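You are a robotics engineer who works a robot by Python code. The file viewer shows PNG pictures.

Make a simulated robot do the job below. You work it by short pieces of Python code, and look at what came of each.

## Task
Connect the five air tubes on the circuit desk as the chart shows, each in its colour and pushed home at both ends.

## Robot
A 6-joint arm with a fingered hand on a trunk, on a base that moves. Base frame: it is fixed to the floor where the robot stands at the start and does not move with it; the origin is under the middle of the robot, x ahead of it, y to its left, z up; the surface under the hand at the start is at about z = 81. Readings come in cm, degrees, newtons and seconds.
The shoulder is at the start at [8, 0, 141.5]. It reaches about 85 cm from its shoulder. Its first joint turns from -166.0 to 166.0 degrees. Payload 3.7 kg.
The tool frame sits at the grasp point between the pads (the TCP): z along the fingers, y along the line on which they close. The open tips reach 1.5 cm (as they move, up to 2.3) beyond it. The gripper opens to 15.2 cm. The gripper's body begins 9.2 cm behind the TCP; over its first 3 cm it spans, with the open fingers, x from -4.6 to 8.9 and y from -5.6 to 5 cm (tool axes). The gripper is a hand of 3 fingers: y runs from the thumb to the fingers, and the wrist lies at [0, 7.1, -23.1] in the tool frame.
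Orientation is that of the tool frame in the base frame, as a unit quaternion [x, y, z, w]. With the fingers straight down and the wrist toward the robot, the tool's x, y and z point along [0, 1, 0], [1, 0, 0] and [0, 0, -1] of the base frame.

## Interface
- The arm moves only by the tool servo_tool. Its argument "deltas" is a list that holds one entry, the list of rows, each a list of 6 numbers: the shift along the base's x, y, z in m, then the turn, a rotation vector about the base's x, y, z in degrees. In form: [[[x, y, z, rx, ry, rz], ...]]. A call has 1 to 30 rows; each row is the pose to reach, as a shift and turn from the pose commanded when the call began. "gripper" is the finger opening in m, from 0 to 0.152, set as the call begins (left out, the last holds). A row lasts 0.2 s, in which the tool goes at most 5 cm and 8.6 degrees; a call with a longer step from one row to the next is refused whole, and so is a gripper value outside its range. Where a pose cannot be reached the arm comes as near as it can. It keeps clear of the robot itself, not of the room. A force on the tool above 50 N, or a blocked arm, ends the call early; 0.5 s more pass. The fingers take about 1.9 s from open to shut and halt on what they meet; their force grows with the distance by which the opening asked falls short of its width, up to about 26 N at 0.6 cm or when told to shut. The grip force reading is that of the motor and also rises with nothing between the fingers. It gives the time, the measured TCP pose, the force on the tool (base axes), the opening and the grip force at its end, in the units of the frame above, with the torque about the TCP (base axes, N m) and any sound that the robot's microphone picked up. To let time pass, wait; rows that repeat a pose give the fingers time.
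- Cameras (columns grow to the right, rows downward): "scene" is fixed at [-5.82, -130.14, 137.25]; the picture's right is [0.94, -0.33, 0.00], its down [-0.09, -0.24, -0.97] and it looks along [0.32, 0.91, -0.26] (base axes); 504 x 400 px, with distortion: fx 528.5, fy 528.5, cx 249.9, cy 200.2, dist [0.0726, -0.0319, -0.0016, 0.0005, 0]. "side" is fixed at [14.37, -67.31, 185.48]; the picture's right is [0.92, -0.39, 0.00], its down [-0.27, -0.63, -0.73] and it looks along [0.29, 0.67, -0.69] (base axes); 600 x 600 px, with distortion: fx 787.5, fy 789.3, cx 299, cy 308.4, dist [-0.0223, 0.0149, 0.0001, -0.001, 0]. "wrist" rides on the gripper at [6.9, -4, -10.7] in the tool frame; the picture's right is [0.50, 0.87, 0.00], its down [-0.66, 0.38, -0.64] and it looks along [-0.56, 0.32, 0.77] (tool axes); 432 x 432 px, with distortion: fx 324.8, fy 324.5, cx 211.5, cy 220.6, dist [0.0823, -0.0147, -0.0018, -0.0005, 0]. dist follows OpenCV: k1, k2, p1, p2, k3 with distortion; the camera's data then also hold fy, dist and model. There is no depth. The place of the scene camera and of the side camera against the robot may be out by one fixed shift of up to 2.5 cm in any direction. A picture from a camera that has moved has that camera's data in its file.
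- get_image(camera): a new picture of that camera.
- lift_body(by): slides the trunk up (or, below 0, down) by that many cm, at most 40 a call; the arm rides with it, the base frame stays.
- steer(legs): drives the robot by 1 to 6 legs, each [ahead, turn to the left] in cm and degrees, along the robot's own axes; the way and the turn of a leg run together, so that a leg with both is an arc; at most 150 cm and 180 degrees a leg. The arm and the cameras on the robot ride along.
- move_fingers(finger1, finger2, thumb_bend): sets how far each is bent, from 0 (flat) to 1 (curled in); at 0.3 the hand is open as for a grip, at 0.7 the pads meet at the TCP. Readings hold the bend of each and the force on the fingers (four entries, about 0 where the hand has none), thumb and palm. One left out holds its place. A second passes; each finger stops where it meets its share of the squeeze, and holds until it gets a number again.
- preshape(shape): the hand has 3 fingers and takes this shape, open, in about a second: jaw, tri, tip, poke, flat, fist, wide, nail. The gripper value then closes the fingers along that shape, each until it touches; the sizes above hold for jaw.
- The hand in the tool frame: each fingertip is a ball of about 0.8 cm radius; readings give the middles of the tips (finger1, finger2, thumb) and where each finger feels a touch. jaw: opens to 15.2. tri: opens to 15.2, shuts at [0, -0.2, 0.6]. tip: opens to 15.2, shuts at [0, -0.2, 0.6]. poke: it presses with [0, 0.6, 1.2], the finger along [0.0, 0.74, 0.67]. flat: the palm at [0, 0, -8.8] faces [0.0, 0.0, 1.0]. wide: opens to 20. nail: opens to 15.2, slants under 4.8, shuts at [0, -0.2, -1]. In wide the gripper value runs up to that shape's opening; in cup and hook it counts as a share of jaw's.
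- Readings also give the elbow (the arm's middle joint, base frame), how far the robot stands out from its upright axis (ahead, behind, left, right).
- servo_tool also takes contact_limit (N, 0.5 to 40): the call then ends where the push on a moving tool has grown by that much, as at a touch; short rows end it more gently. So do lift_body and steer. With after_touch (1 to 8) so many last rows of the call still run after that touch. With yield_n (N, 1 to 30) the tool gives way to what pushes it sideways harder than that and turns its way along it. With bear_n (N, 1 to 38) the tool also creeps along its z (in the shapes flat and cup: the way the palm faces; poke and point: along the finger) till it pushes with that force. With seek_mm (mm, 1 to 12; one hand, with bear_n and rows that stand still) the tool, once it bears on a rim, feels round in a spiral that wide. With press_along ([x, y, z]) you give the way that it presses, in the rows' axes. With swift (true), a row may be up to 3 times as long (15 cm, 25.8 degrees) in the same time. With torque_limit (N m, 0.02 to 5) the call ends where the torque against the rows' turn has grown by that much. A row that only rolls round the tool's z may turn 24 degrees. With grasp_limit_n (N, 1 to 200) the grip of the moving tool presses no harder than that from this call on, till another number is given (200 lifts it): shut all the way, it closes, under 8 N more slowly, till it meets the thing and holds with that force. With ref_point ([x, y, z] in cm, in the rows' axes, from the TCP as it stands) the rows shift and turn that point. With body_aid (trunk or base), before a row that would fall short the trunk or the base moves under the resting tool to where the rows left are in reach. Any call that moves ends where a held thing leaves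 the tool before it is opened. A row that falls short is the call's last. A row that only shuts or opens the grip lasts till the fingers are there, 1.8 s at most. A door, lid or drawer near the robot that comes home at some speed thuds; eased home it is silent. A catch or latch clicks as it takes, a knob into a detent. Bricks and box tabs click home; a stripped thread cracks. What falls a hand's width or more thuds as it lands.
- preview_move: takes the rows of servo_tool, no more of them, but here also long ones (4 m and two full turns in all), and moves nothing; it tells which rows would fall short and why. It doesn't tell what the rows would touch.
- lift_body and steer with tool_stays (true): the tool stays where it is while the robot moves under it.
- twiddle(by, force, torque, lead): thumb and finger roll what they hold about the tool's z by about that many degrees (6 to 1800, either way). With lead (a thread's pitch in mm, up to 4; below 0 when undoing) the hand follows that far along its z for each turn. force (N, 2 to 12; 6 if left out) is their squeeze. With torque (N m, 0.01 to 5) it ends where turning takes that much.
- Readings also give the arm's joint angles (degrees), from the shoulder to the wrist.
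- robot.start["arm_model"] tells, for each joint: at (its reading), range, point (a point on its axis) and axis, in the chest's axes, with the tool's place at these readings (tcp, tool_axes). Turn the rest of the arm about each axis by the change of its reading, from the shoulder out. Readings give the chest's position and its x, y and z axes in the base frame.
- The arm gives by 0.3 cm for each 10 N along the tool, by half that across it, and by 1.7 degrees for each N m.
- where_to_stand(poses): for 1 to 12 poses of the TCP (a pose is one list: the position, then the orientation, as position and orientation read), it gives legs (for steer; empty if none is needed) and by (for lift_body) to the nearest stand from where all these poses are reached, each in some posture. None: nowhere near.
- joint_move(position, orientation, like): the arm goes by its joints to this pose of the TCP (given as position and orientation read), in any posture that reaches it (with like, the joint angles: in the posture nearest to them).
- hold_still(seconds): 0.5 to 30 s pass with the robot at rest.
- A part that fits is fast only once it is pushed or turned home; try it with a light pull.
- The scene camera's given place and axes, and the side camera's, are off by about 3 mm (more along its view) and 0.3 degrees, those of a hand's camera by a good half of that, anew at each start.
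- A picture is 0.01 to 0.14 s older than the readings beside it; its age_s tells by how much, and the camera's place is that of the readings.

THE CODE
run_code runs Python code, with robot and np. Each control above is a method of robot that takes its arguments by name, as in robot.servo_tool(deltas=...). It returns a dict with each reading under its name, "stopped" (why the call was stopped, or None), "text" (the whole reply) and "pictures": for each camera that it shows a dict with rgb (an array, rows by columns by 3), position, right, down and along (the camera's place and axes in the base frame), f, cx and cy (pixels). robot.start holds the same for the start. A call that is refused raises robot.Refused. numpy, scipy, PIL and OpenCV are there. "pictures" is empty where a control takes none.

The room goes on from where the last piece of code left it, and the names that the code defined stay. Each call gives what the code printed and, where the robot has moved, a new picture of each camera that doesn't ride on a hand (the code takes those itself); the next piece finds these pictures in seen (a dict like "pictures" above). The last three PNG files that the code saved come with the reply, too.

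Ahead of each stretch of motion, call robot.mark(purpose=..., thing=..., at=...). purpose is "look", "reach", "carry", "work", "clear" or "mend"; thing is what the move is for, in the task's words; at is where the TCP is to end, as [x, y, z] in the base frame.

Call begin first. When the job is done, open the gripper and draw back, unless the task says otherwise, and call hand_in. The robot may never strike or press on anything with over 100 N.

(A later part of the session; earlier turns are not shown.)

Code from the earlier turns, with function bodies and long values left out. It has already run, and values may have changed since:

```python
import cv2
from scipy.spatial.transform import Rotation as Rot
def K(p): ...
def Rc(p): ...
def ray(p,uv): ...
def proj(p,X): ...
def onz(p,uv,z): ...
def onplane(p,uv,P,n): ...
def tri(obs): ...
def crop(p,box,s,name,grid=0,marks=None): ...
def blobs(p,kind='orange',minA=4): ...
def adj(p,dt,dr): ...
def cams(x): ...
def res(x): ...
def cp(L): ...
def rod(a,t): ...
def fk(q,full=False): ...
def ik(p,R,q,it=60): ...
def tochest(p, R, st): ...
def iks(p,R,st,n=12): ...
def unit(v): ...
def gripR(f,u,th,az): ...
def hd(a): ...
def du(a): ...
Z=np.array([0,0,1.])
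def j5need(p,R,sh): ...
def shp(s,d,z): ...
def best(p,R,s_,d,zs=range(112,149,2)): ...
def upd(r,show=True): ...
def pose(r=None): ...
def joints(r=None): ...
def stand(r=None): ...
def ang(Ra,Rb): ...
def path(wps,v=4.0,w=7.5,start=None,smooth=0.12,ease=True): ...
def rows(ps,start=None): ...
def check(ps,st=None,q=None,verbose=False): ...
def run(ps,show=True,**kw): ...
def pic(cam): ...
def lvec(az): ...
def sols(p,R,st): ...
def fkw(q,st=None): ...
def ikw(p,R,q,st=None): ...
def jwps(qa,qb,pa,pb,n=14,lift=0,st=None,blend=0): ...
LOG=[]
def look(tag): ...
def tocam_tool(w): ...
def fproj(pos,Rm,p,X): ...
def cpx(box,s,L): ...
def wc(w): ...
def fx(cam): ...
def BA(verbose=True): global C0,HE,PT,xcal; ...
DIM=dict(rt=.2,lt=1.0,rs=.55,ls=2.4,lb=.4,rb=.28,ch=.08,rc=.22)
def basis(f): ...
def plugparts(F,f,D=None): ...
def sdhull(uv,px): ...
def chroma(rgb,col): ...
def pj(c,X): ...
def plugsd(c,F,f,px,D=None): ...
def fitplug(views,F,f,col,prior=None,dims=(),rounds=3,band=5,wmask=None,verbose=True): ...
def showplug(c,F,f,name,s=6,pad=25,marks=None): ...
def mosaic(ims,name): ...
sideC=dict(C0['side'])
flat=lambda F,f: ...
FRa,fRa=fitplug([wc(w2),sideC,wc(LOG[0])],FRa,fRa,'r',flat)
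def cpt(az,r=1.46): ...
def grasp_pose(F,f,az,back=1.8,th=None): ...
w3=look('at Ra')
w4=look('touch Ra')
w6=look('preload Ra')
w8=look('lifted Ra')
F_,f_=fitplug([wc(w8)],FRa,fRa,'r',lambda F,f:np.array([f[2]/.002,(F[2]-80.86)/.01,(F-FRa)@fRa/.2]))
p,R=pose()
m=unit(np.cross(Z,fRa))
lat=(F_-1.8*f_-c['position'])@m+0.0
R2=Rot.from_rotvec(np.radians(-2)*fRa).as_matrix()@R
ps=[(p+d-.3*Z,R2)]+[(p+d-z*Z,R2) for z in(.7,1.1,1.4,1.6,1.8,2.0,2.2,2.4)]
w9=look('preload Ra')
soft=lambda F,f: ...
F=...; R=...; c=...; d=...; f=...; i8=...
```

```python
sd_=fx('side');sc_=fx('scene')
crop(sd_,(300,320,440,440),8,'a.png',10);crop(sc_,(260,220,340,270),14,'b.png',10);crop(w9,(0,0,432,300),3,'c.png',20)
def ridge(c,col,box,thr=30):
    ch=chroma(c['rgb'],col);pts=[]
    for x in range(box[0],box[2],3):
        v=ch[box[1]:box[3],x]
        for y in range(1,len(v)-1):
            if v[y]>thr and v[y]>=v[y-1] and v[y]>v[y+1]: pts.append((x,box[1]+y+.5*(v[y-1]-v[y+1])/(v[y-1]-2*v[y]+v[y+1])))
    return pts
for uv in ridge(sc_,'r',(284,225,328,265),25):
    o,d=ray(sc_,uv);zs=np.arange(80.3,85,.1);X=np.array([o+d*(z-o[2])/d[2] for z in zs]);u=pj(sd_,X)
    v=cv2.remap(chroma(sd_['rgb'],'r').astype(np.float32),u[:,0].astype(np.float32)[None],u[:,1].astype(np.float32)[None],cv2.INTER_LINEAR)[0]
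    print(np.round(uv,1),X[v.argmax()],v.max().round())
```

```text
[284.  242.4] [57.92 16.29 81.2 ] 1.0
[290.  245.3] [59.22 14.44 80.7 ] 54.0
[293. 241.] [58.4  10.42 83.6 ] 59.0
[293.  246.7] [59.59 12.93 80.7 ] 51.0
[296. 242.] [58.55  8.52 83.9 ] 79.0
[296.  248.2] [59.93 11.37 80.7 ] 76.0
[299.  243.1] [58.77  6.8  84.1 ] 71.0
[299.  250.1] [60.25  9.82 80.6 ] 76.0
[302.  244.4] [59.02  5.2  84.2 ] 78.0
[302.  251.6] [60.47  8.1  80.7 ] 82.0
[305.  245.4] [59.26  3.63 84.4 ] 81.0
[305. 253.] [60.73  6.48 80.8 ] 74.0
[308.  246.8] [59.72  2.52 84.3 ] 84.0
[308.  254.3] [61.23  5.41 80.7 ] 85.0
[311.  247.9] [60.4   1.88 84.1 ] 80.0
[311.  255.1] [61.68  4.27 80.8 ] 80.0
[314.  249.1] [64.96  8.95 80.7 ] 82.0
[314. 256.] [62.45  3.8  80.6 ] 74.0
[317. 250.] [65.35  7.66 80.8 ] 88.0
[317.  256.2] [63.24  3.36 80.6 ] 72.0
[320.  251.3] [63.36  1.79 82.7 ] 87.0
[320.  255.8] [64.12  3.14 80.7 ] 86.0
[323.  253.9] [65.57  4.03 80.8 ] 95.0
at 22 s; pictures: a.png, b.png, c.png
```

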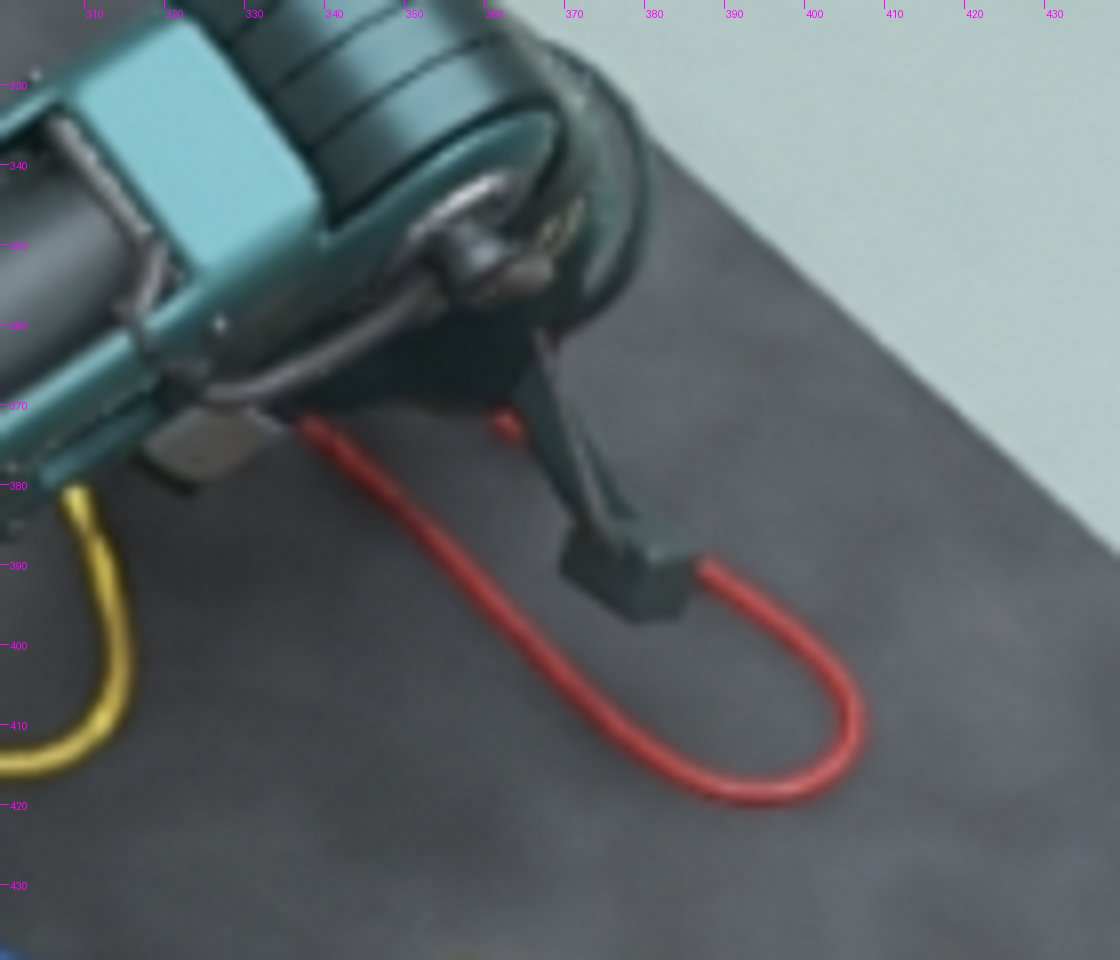

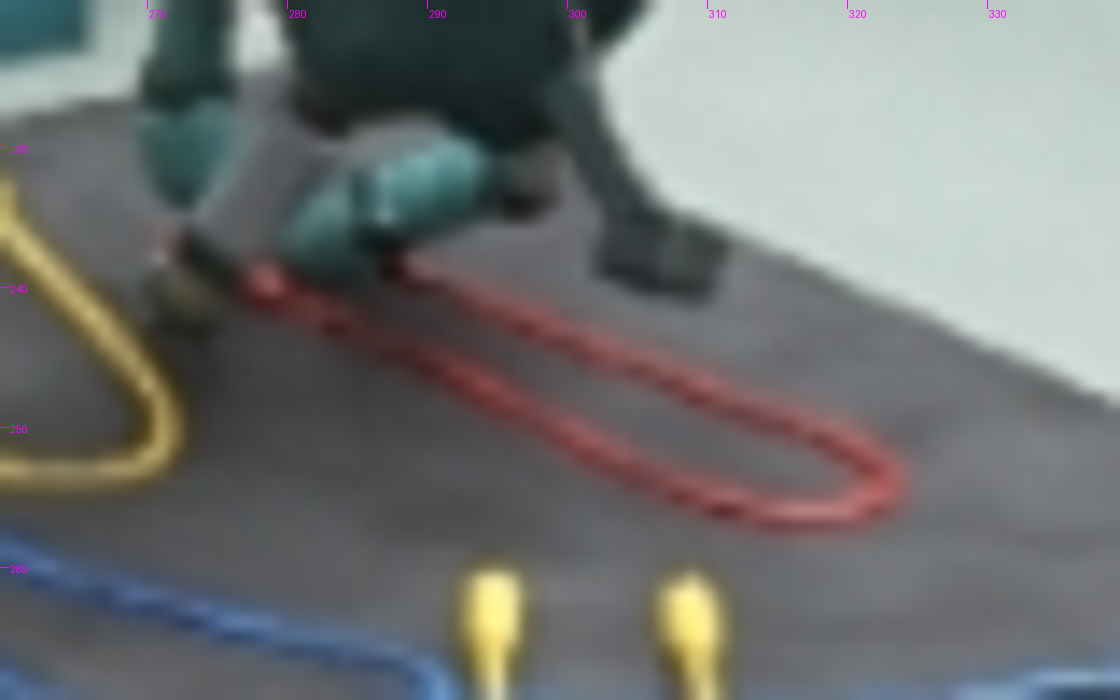

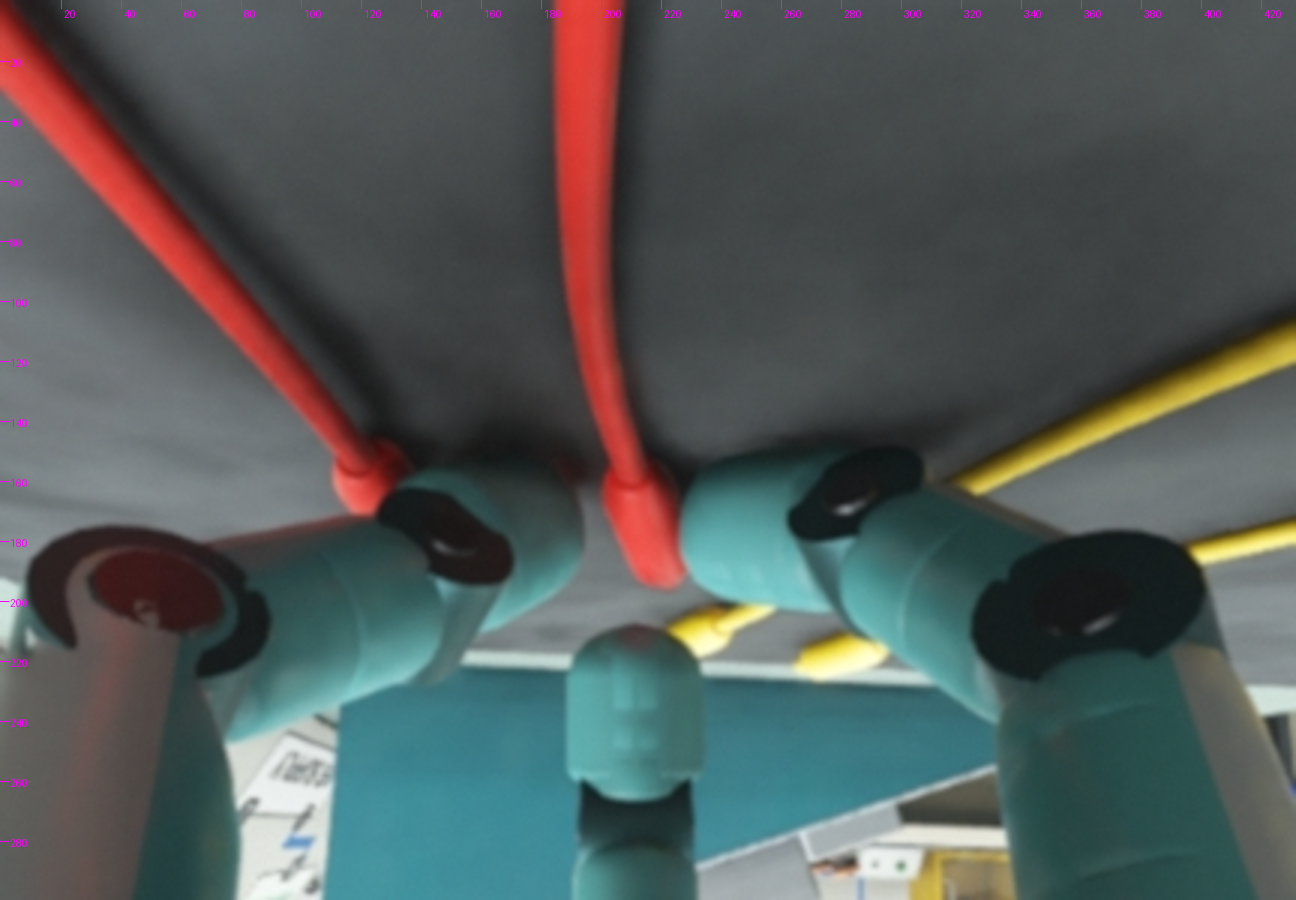

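```python
d=(.4*fRa+.15*m)/100
upd(robot.servo_tool(deltas=[[[*(d*t),0,0,6*t] for t in(.5,1,1,1,1,1,1)]],bear_n=10,press_along=[0,0,-1]))
wa=look('preload Ra')
upd(robot.move_fingers(finger1=.70,thumb_bend=.69))
wb=look('pinch Ra')
mosaic([crop(wa,(160,110,260,240),6,None,10),crop(wb,(160,110,260,240),6,None,10)],'a.png')
```

```text
{'stopped': None, 'time': 23.9, 'position': [56.89, 20.55, 82.29], 'wrist_force': [2.1, -5.6, 10.8], 'moment': [-0.09, -0.07, 0.0], 'finger_gap': 1.78, 'grasp_force': 0.1, 'bend': [0.66, 0.65, 0.65], 'finger forces': [5.7, 0.0, 0.0, 0.1, 5.5, 0.0], 'fingertips': [[1.41, 0.82, 0.62], [-1.51, 0.79, 0.64], [0.02, -1.61, 0.6]], 'joint angles': [-8.2, 32.7, 0.0, 69.5, 24.1, -70.2, -153.9]}
  > mean force: [1.96, -3.68, 9.04]
  > touch: [[1.48, 0.25, 1.44], -, [0.42, -1.63, 1.54]]
  > joints allow a turn about the tool's z of: [80.0, -10.0]
{'stopped': None, 'time': 25.2, 'position': [56.92, 20.53, 82.12], 'wrist_force': [2.0, -1.6, 8.3], 'moment': [0.01, -0.04, 0.01], 'finger_gap': 0.56, 'grasp_force': 6.3, 'bend': [0.68, 0.65, 0.68], 'finger forces': [6.5, 0.1, 0.1, 0.0, 6.7, 0.0], 'fingertips': [[0.98, 0.51, 0.72], [-1.51, 0.79, 0.64], [0.01, -1.21, 0.58]], 'joint angles': [-8.3, 32.9, 0.0, 69.2, 24.1, -70.3, -154.2]}
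  > mean force: [2.86, -3.04, 9.52]
  > touch: [[0.9, 0.01, 1.23], -, [0.48, -1.04, 1.21]]
at 25 s; pictures: scene, side, a.png
```

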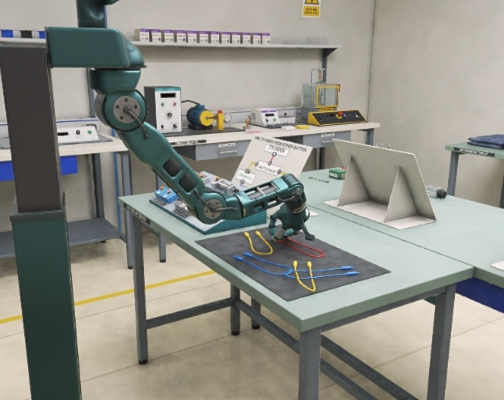

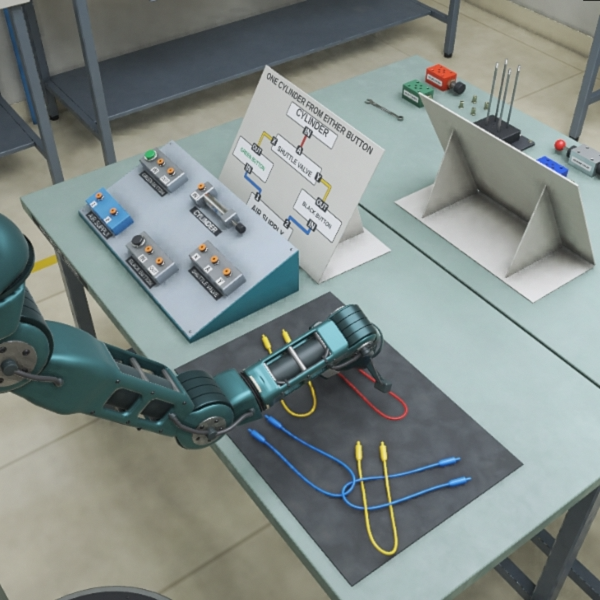

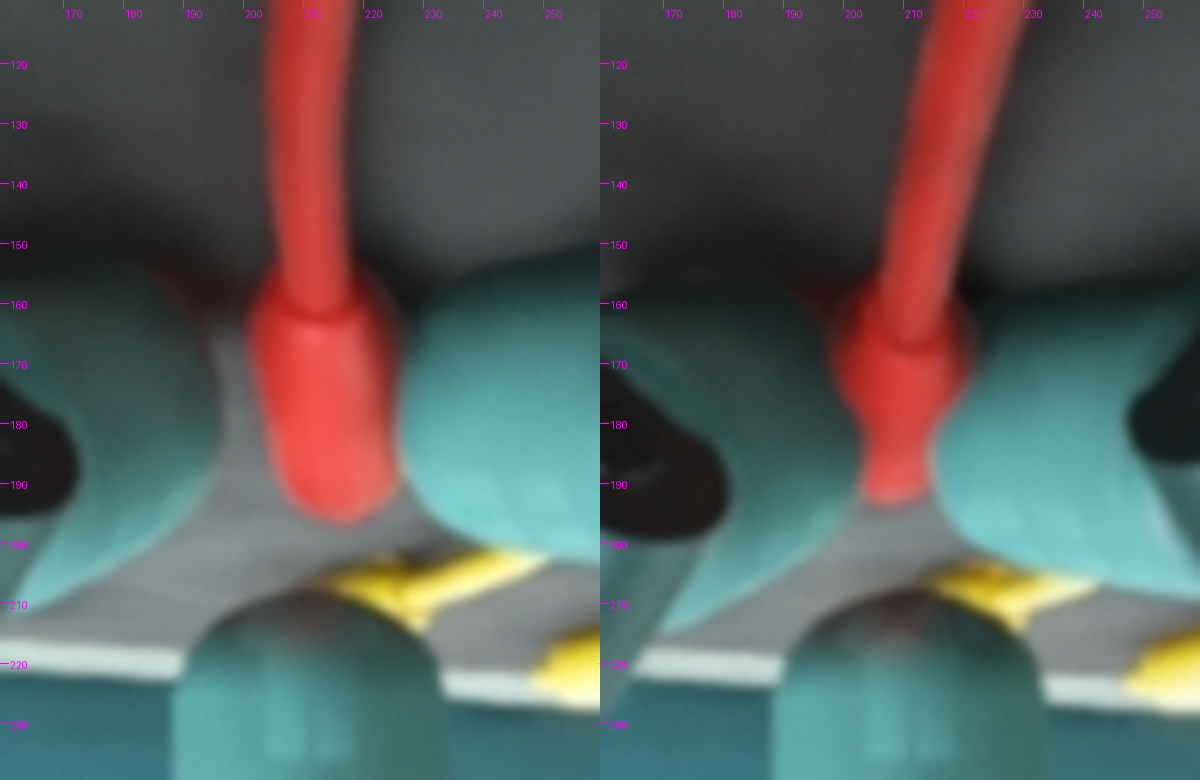

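```python
robot.mark(purpose='carry',thing='red tube, first end',at=[45,45.7,92])
upd(robot.servo_tool(deltas=[[[0,0,z/100,0,0,0] for z in(.3,.7,1.3,2.1,3.0)]]))
wl=look('lifted Ra')
crop(wl,(140,100,280,250),7,'a.png',10);crop(pic('scene'),(250,200,340,260),12,'c.png',20)
```

```text
{'stopped': None, 'time': 26.9, 'position': [56.7, 20.75, 84.69], 'wrist_force': [0.7, 0.1, -0.3], 'moment': [0.0, 0.02, 0.01], 'finger_gap': 0.24, 'grasp_force': 0.0, 'bend': [0.7, 0.65, 0.69], 'finger forces': [0.0, 0.0, 0.1, 0.0, 0.0, 0.1], 'fingertips': [[0.71, 0.32, 0.6], [-1.51, 0.79, 0.64], [-0.04, -1.09, 0.72]], 'joint angles': [-8.2, 33.1, 0.0, 74.7, 23.3, -76.0, -151.8]}
  > joints allow a turn about the tool's z of: [90.0, -10.0]
at 27 s; pictures: scene, side, a.png, c.png
```

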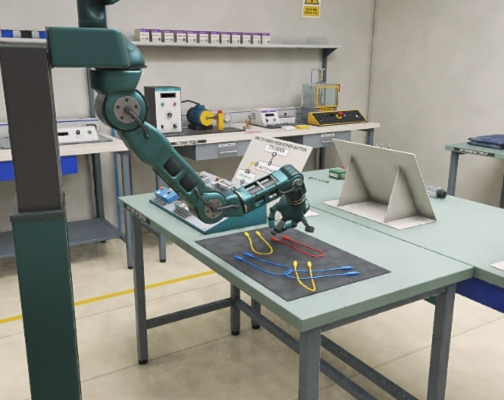

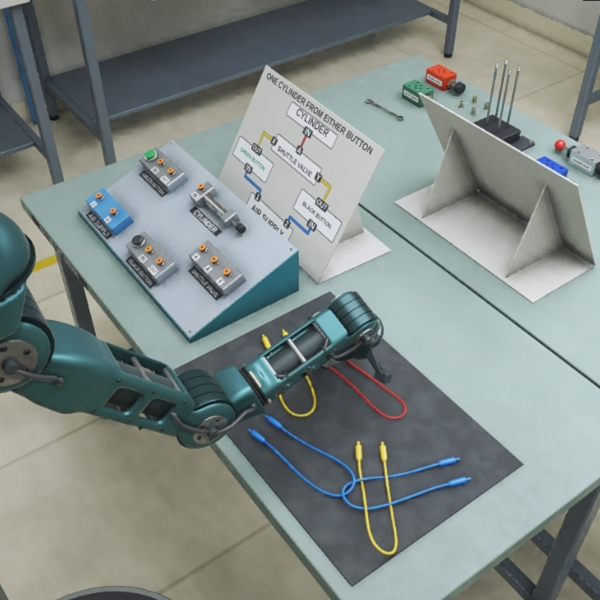

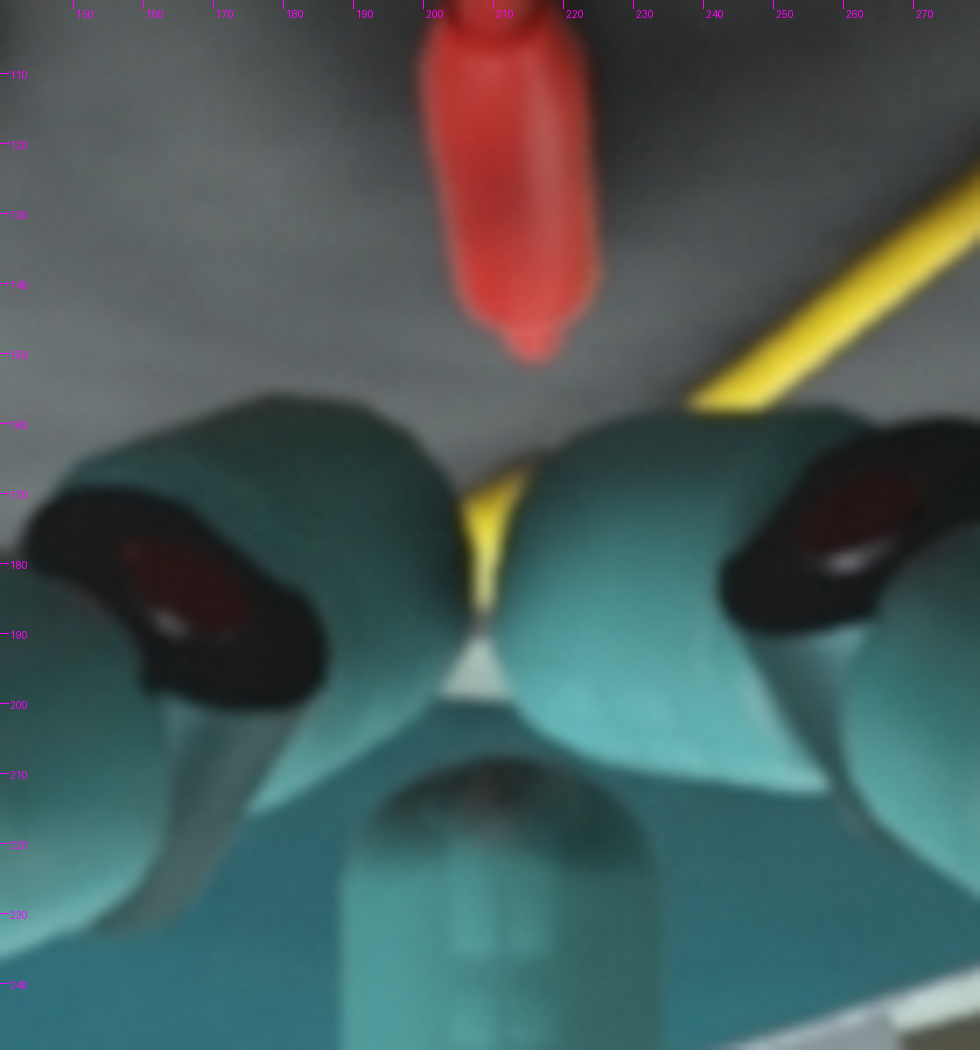

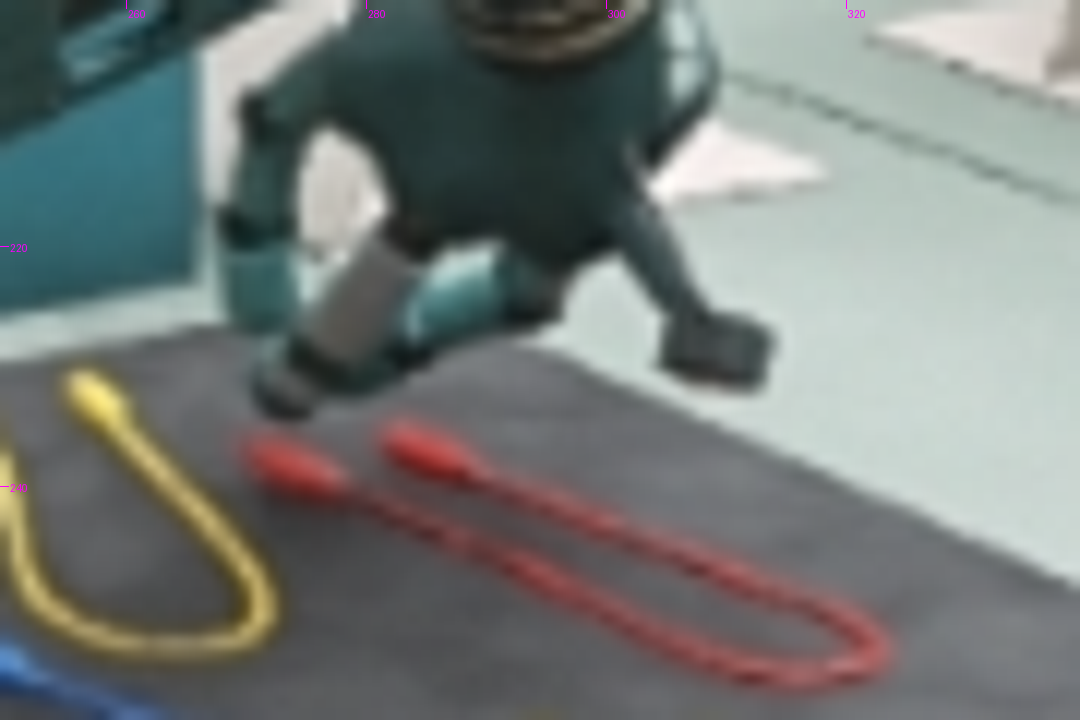

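```python
robot.mark(purpose='mend',thing='red tube, first end',at=[57.2,20.6,82])
p,R=pose()
R25=gripR(hd(109),Z,65,330)
ps=path([(np.array([57.6,19.4,88.0]),R25)],v=2,w=5);check(ps)
run(ps)
upd(robot.preshape(shape='nail'))
wn0=look('nail open')
ps=path([(np.array([57.4,20.0,85.0]),R25)],v=1)
run(ps,gripper=.022)
wn=look('nail 2.2')
mosaic([crop(wn0,(0,0,432,432),1.5,None,50),crop(wn,(80,20,340,280),3.5,None,20)],'a.png');crop(pic('scene'),(250,190,340,260),12,'c.png',20)
```

```text
rows 6 worst 0.01 maxstep 4.0 min [ -14.   33.   75.    5.  -86. -152.] max [  -8.   35.   84.   23.  -76. -147.] end [ -14.   35.   84.    5.  -86. -147.]
{'stopped': None, 'time': 28.7, 'position': [57.54, 19.34, 87.9], 'wrist_force': [0.8, 0.3, -0.3], 'moment': [-0.02, -0.01, 0.0], 'finger_gap': 0.12, 'grasp_force': 0.1, 'bend': [0.7, 0.65, 0.69], 'finger forces': [0.1, 0.0, 0.0, 0.1, 0.0, 0.1], 'fingertips': [[0.71, 0.32, 0.6], [-1.51, 0.79, 0.64], [0.0, -0.97, 0.64]], 'joint angles': [-13.6, 35.3, 0.0, 83.8, 4.9, -85.4, -146.5]}
  > joints allow a turn about the tool's z of: [70.0, -20.0]
{'stopped': None, 'time': 29.6, 'position': [57.51, 19.35, 87.87], 'wrist_force': [1.0, 0.3, 1.1], 'moment': [0.01, 0.01, 0.02], 'finger_gap': 14.25, 'grasp_force': 0.1, 'bend': [0.31, 0.31, 0.32], 'finger forces': [0.0, 0.1, 0.1, 0.1, 0.0, 0.1], 'fingertips': [[7.15, 4.11, 0.68], [-7.15, 4.19, 0.6], [0.04, -8.53, 0.62]], 'joint angles': [-13.6, 35.3, 0.0, 83.8, 4.9, -85.4, -146.5]}
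{'stopped': None, 'time': 31.3, 'position': [57.42, 20.09, 85.2], 'wrist_force': [0.3, 0.1, -0.2], 'moment': [0.0, 0.0, 0.01], 'finger_gap': 6.74, 'grasp_force': 0.1, 'bend': [0.59, 0.59, 0.49], 'finger forces': [0.0, 0.0, 0.1, 0.0, 0.0, 0.1], 'fingertips': [[3.0, 1.61, -0.61], [-2.93, 1.84, -0.44], [-0.03, -4.74, 0.57]], 'joint angles': [-14.5, 33.9, 0.0, 80.1, 4.5, -80.2, -146.1]}
  > joints allow a turn about the tool's z of: [100.0, -20.0]
at 32 s; pictures: scene, side, a.png, c.png
```

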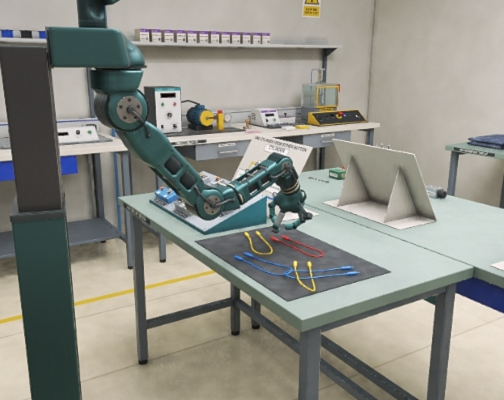

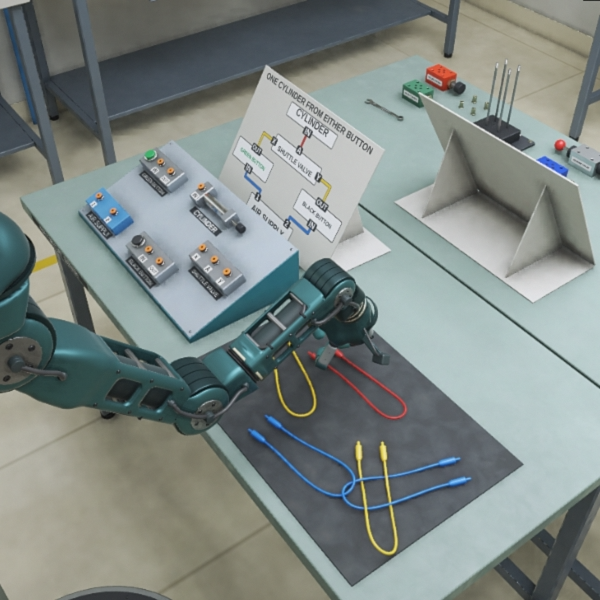

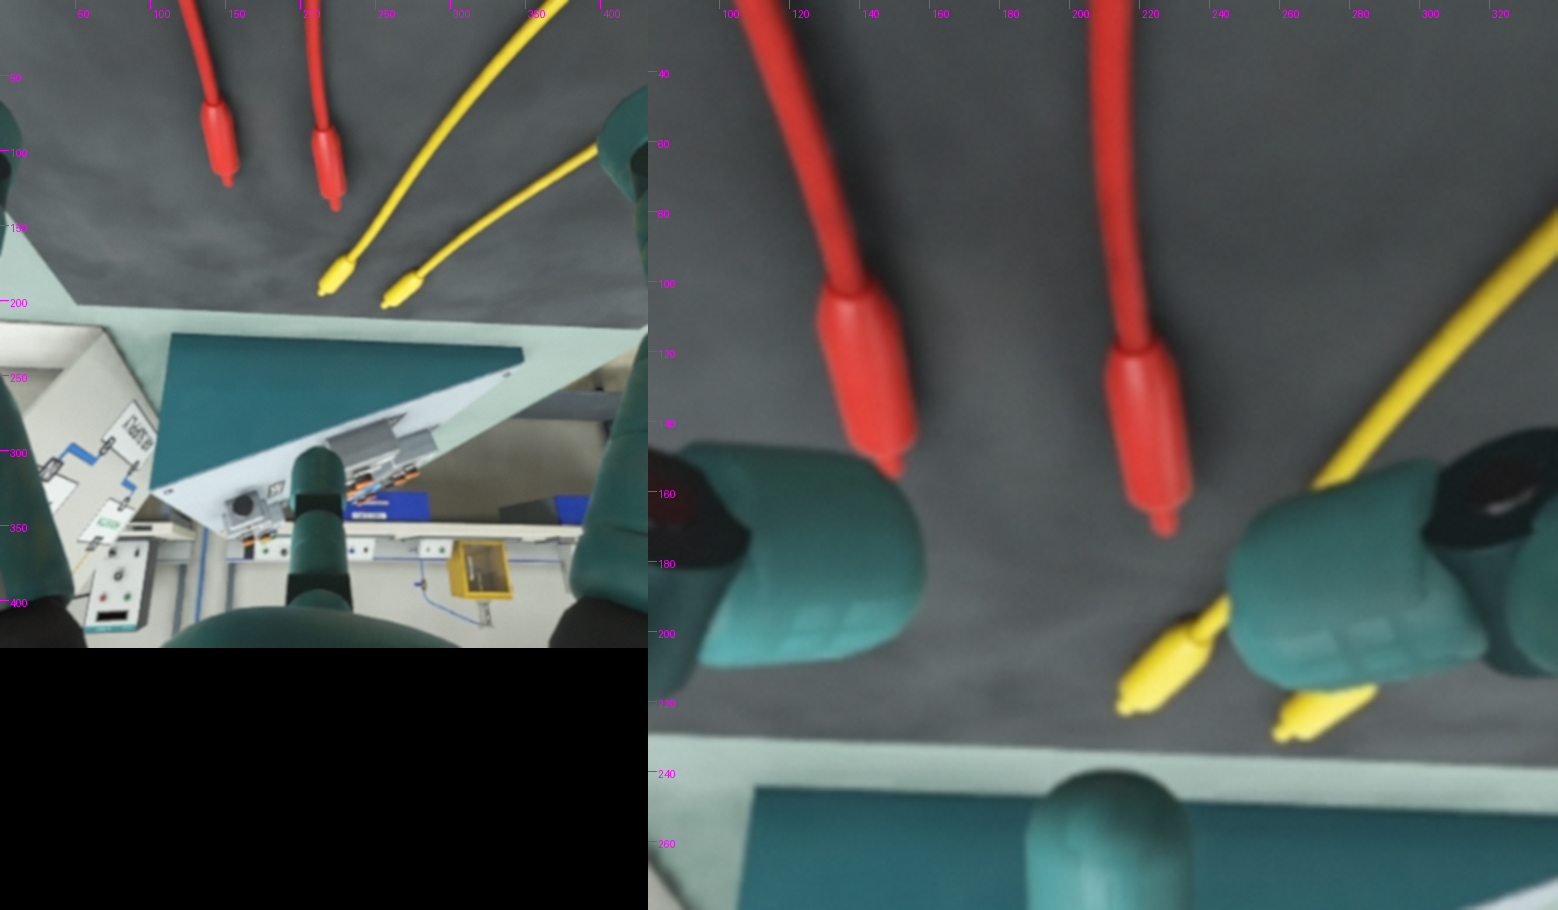

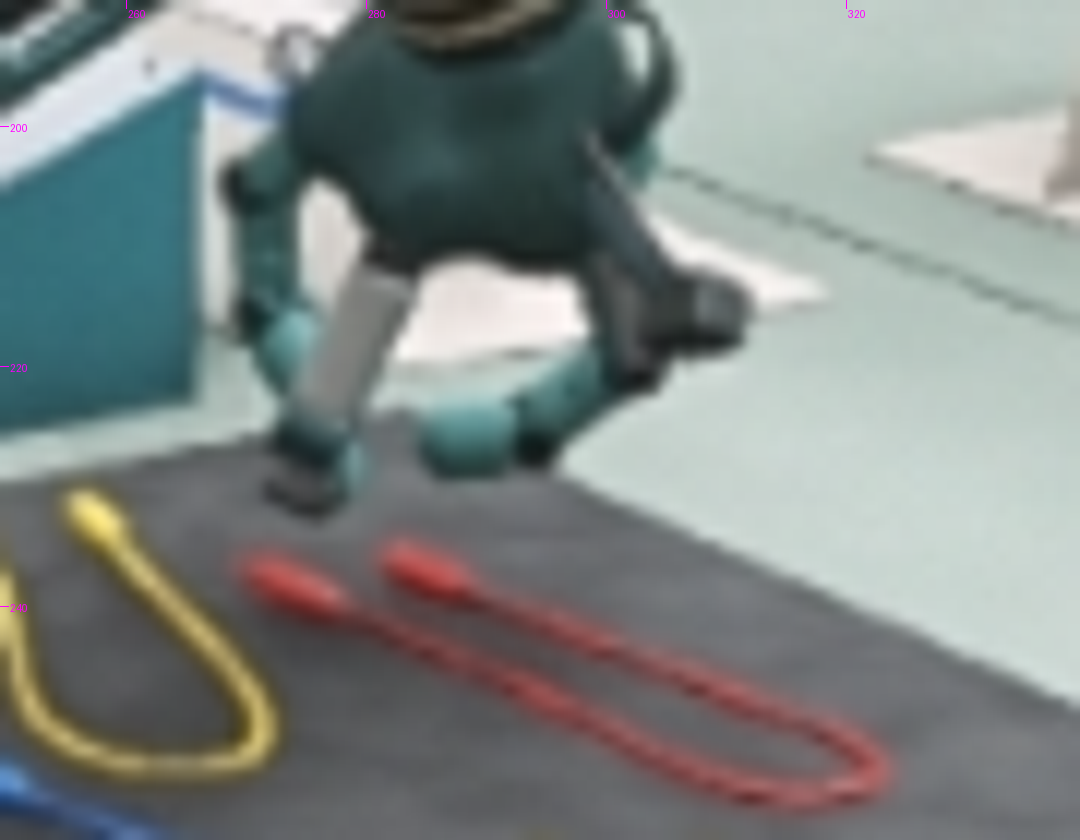

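```python
upd(robot.hold_still(seconds=.5))
wn2=look('nail 2.2 rest')
crop(wn2,(60,80,370,300),4.5,'a.png',20,marks=proj(wc(tocam_tool(wn2)),wn2['tips']))
crop(pic('scene'),(250,190,340,260),12,'c.png',20)
DIM.update(rs=.48)
sc_=fx('scene')
FRa2,fRa2=fitplug([wc(wn0),wc(wn),sc_],[56.8,21.9,81],hd(113),'r',None)
FRb,fRb=fitplug([wc(wn0),sideC,sc_],[60.88,22.84,80.9],hd(106),'r',None)
mosaic([showplug(wc(wn),FRa2,fRa2,None,8,12),showplug(wc(wn0),FRa2,fRa2,None,10,10),showplug(sc_,FRa2,fRa2,None,20,6),showplug(wc(wn0),FRb,fRb,None,10,10)],'b.png')
```

```text
{'stopped': None, 'time': 32.5, 'position': [57.42, 20.09, 85.21], 'wrist_force': [1.5, 0.4, -0.3], 'moment': [-0.01, 0.02, 0.0], 'finger_gap': 2.29, 'grasp_force': 0.1, 'bend': [0.71, 0.72, 0.55], 'finger forces': [0.0, 0.0, 0.0, 0.0, 0.0, 0.0], 'fingertips': [[1.47, 0.9, -1.1], [-1.46, 0.93, -1.08], [-0.01, -2.08, -1.02]], 'joint angles': [-14.5, 33.9, 0.0, 80.2, 4.5, -80.3, -146.1]}
  > mean force: [0.0, 0.04, 0.36]
F [55.88 22.39 81.18] f [-45.63  88.58   8.47] head 117.3 rms 1.02 {}
code18:36: RuntimeWarning: divide by zero encountered in divide
  data.append((c,px,np.clip((ch-lo)/(hi-lo),0,1)))
code18:36: RuntimeWarning: invalid value encountered in divide
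  data.append((c,px,np.clip((ch-lo)/(hi-lo),0,1)))
Traceback (most recent call last):
  File "code31", line 9, in <module>
    FRb,fRb=fitplug([wc(wn0),sideC,sc_],[60.88,22.84,80.9],hd(106),'r',None)
            ~~~~~~~^^^^^^^^^^^^^^^^^^^^^^^^^^^^^^^^^^^^^^^^^^^^^^^^^^^^^^^^^
  File "code18", line 46, in fitplug
    s=least_squares(res,np.zeros(5+len(dims)),loss='soft_l1',diff_step=None,x_scale=.1);F,f,D=un(s.x)
ValueError: Residuals are not finite in the initial point.
at 32 s; pictures: scene, side, a.png, c.png
```

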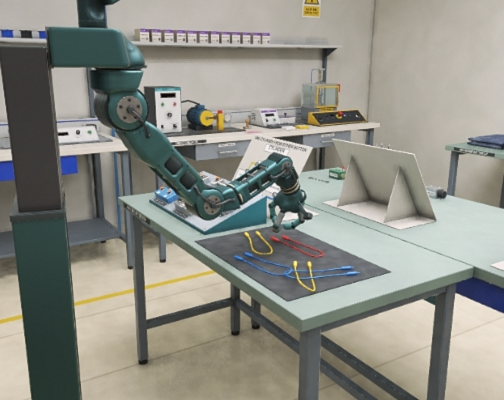

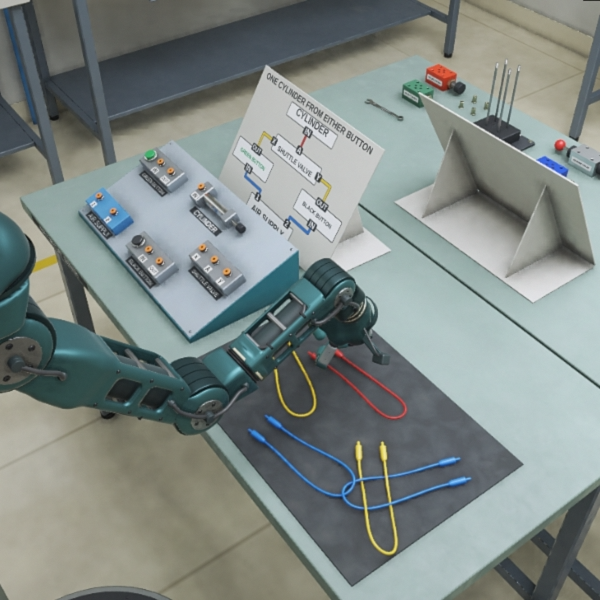

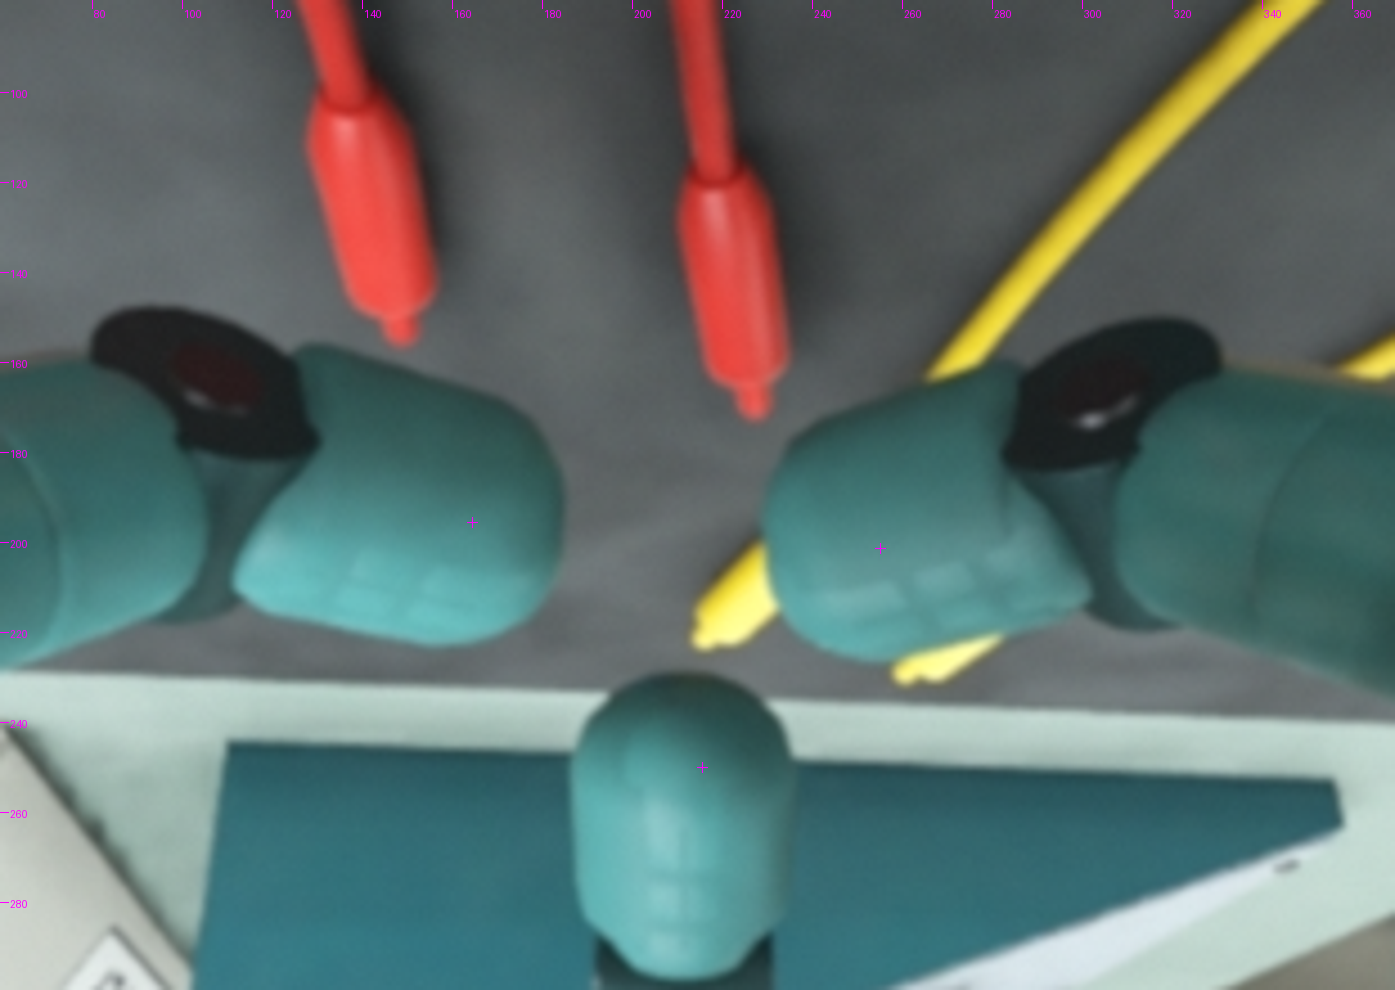

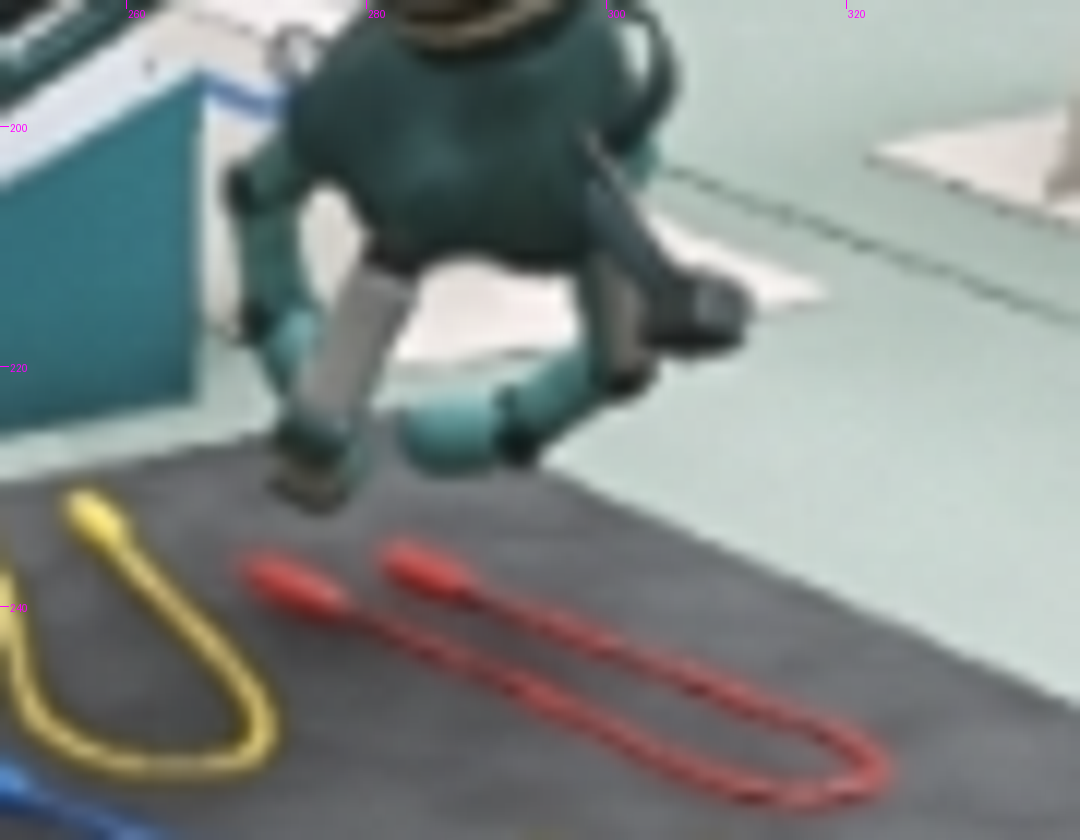

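```python
CAMT=dict(tocam_tool(wn2));CAMT['position']=np.array([6.9,-4,-10.75])
allw=[w for w in LOG]
print(np.array([tocam_tool(w)['position'] for w in allw]).mean(0),np.array([tocam_tool(w)['position'] for w in allw]).std(0))
def ct(w):
    "wrist picture in the tool frame (fixed mount)"
    q=dict(CAMT);q['rgb']=w['rgb'];return wc(q)
c=ct(wn2)
for nm,uv,az,sg in[('thumb DIP',(107.5,164),270,1),('f1 DIP',(305,166),30,-1)]:
    n_=sg*np.cross(Z,lvec(az));X=onplane(c,uv,n_*.95,n_);print(nm,X@lvec(az),X[2])
print(pj(c,np.array(wn2['tips'])))
def plug_in_tool(w,F,f,col,prior=None,**kw):
    p,R=w['tcp'];return fitplug([ct(w)],R.T@(F-p),R.T@f,col,prior,**kw)
p,R=pose();up=R.T@Z
for w in(wn0,wn2):
  p,R=w['tcp']
  for nm,F,f in[('Ra',FRa2,fRa2),('Rb',np.array([60.88,22.84,80.9]),hd(106))]:
    Ft,ft=plug_in_tool(w,F,f,'r',lambda F,f:np.array([((p+R@(F-2.2*f))[2]-80.88)/.02]),verbose=False);print(nm,p+R@Ft,R@ft*100,np.degrees(np.arctan2((R@ft)[1],(R@ft)[0])))
    if w is wn2 and nm=='Ra': FRa2,fRa2=p+R@Ft,R@ft;showplug(c,Ft,ft,'a.png',12,12)
```

```text
[  6.85  -3.96 -10.67] [0.11 0.08 0.11]
thumb DIP 4.247935409109298 -1.914893791047028
f1 DIP 3.9380475352191193 -1.7856147987216122
[[252.46 203.29]
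 [213.61 251.37]
 [162.78 197.61]]
Ra [55.9  22.24 81.14] [-45.9   88.14  11.19] 117.51034246626824
Rb [60.07 22.6  80.85] [-28.2   95.93  -1.84] 106.37967001425699
Ra [55.86 22.36 81.17] [-45.79  88.12  11.78] 117.45879515232899
Traceback (most recent call last):
  File "code32", line 18, in <module>
    Ft,ft=plug_in_tool(w,F,f,'r',lambda F,f:np.array([((p+R@(F-2.2*f))[2]-80.88)/.02]),verbose=False);print(nm,p+R@Ft,R@ft*100,np.degrees(np.arctan2((R@ft)[1],(R@ft)[0])))
          ~~~~~~~~~~~~^^^^^^^^^^^^^^^^^^^^^^^^^^^^^^^^^^^^^^^^^^^^^^^^^^^^^^^^^^^^^^^^^^^^^^^^^^^^^^^
  File "code32", line 13, in plug_in_tool
    p,R=w['tcp'];return fitplug([ct(w)],R.T@(F-p),R.T@f,col,prior,**kw)
                        ~~~~~~~^^^^^^^^^^^^^^^^^^^^^^^^^^^^^^^^^^^^^^^^
  File "code18", line 46, in fitplug
    s=least_squares(res,np.zeros(5+len(dims)),loss='soft_l1',diff_step=None,x_scale=.1);F,f,D=un(s.x)
ValueError: Residuals are not finite in the initial point.
at 32 s; pictures: a.png
```

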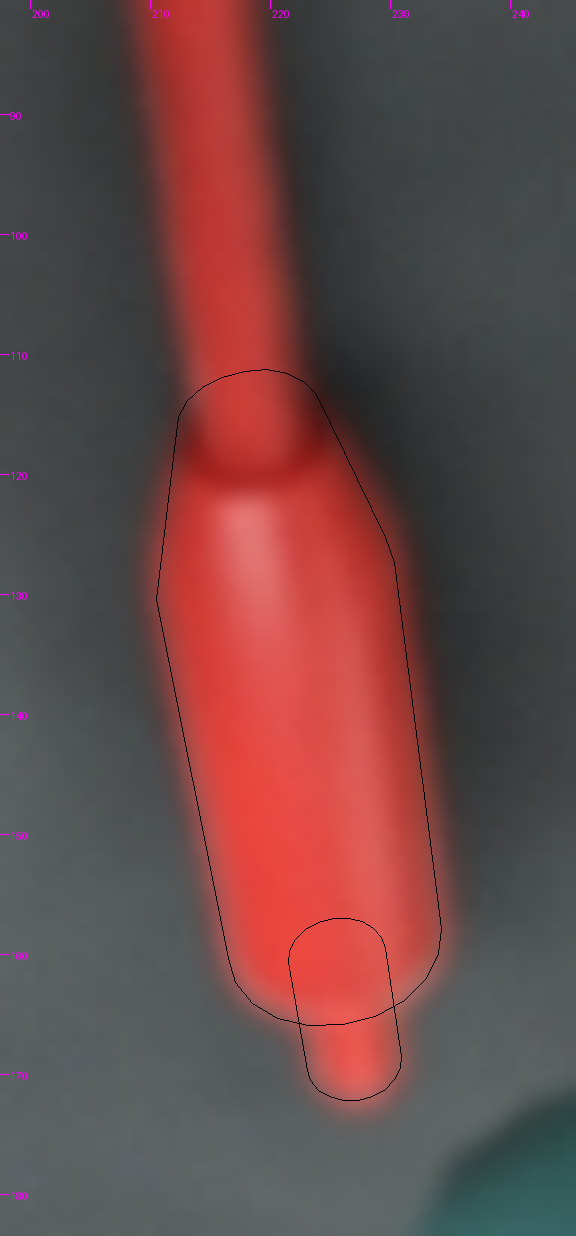

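```python
robot.mark(purpose='mend',thing='red tube, first end',at=[56.4,21.3,82])
fh=unit([fRa2[0],fRa2[1],0]);PHI=8
Rt=gripR(fh,Z,90-PHI,330)
def press_pose(F,fh,az,x=.8,r=2.0,hA=.35,phi=PHI,zm=80.38):
    "finger A's lowest point x ahead of the sleeve's front and hA over the surface"
    R=gripR(fh,Z,90-phi,az);A=-r*lvec(az)+np.array([0,0,.63])
    tipA=np.r_[(F+x*fh)[:2],zm+hA+1.0];return tipA-R@A,R
pp_,Rt=press_pose(FRa2,fh,330);print(pp_)
ps=path([(pp_+2.6*Z,Rt)],v=1,w=2.4);check(ps)
upd(robot.preshape(shape='jaw'),False)
ps=path([(pp_+2.6*Z,Rt)],v=1,w=2.4)
run(ps,gripper=.024,grasp_limit_n=10)
wq=look('above nose');c=ct(wq);p,R=pose()
Ft,ft=plug_in_tool(wq,FRa2,fRa2,'r',lambda F,f:np.array([((p+R@(F-2.2*f))[2]-80.88)/.02]));print(p+R@Ft,R@ft*100)
showplug(c,Ft,ft,'a.png',6,50,marks=pj(c,np.array(wq['tips'])))
```

```text
[56.44 21.23 82.08]
rows 10 worst 0.01 maxstep 2.0 min [ -24.   33.   80.  -10.  -81. -153.] max [ -14.   34.   83.    4.  -80. -146.] end [ -24.   33.   83.  -10.  -81. -153.]
{'stopped': None, 'time': 36.1, 'position': [56.57, 21.2, 84.57], 'wrist_force': [0.2, 0.0, 0.3], 'moment': [0.02, -0.02, 0.0], 'finger_gap': 2.44, 'grasp_force': 0.1, 'bend': [0.66, 0.66, 0.63], 'finger forces': [0.0, 0.0, 0.0, 0.0, 0.0, 0.0], 'fingertips': [[1.36, 0.74, 0.52], [-1.55, 0.77, 0.47], [0.01, -2.06, 0.51]], 'joint angles': [-23.6, 33.3, 0.0, 81.9, -10.3, -79.9, -153.3]}
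  > joints allow a turn about the tool's z of: [100.0, -10.0]
F [-0.58  0.5   3.5 ] f [-86.76  49.72  -0.56] head 150.2 rms 0.33 {}
[55.89 22.2  81.2 ] [-46.18  87.64  13.68]
at 36 s; pictures: scene, side, a.png
```

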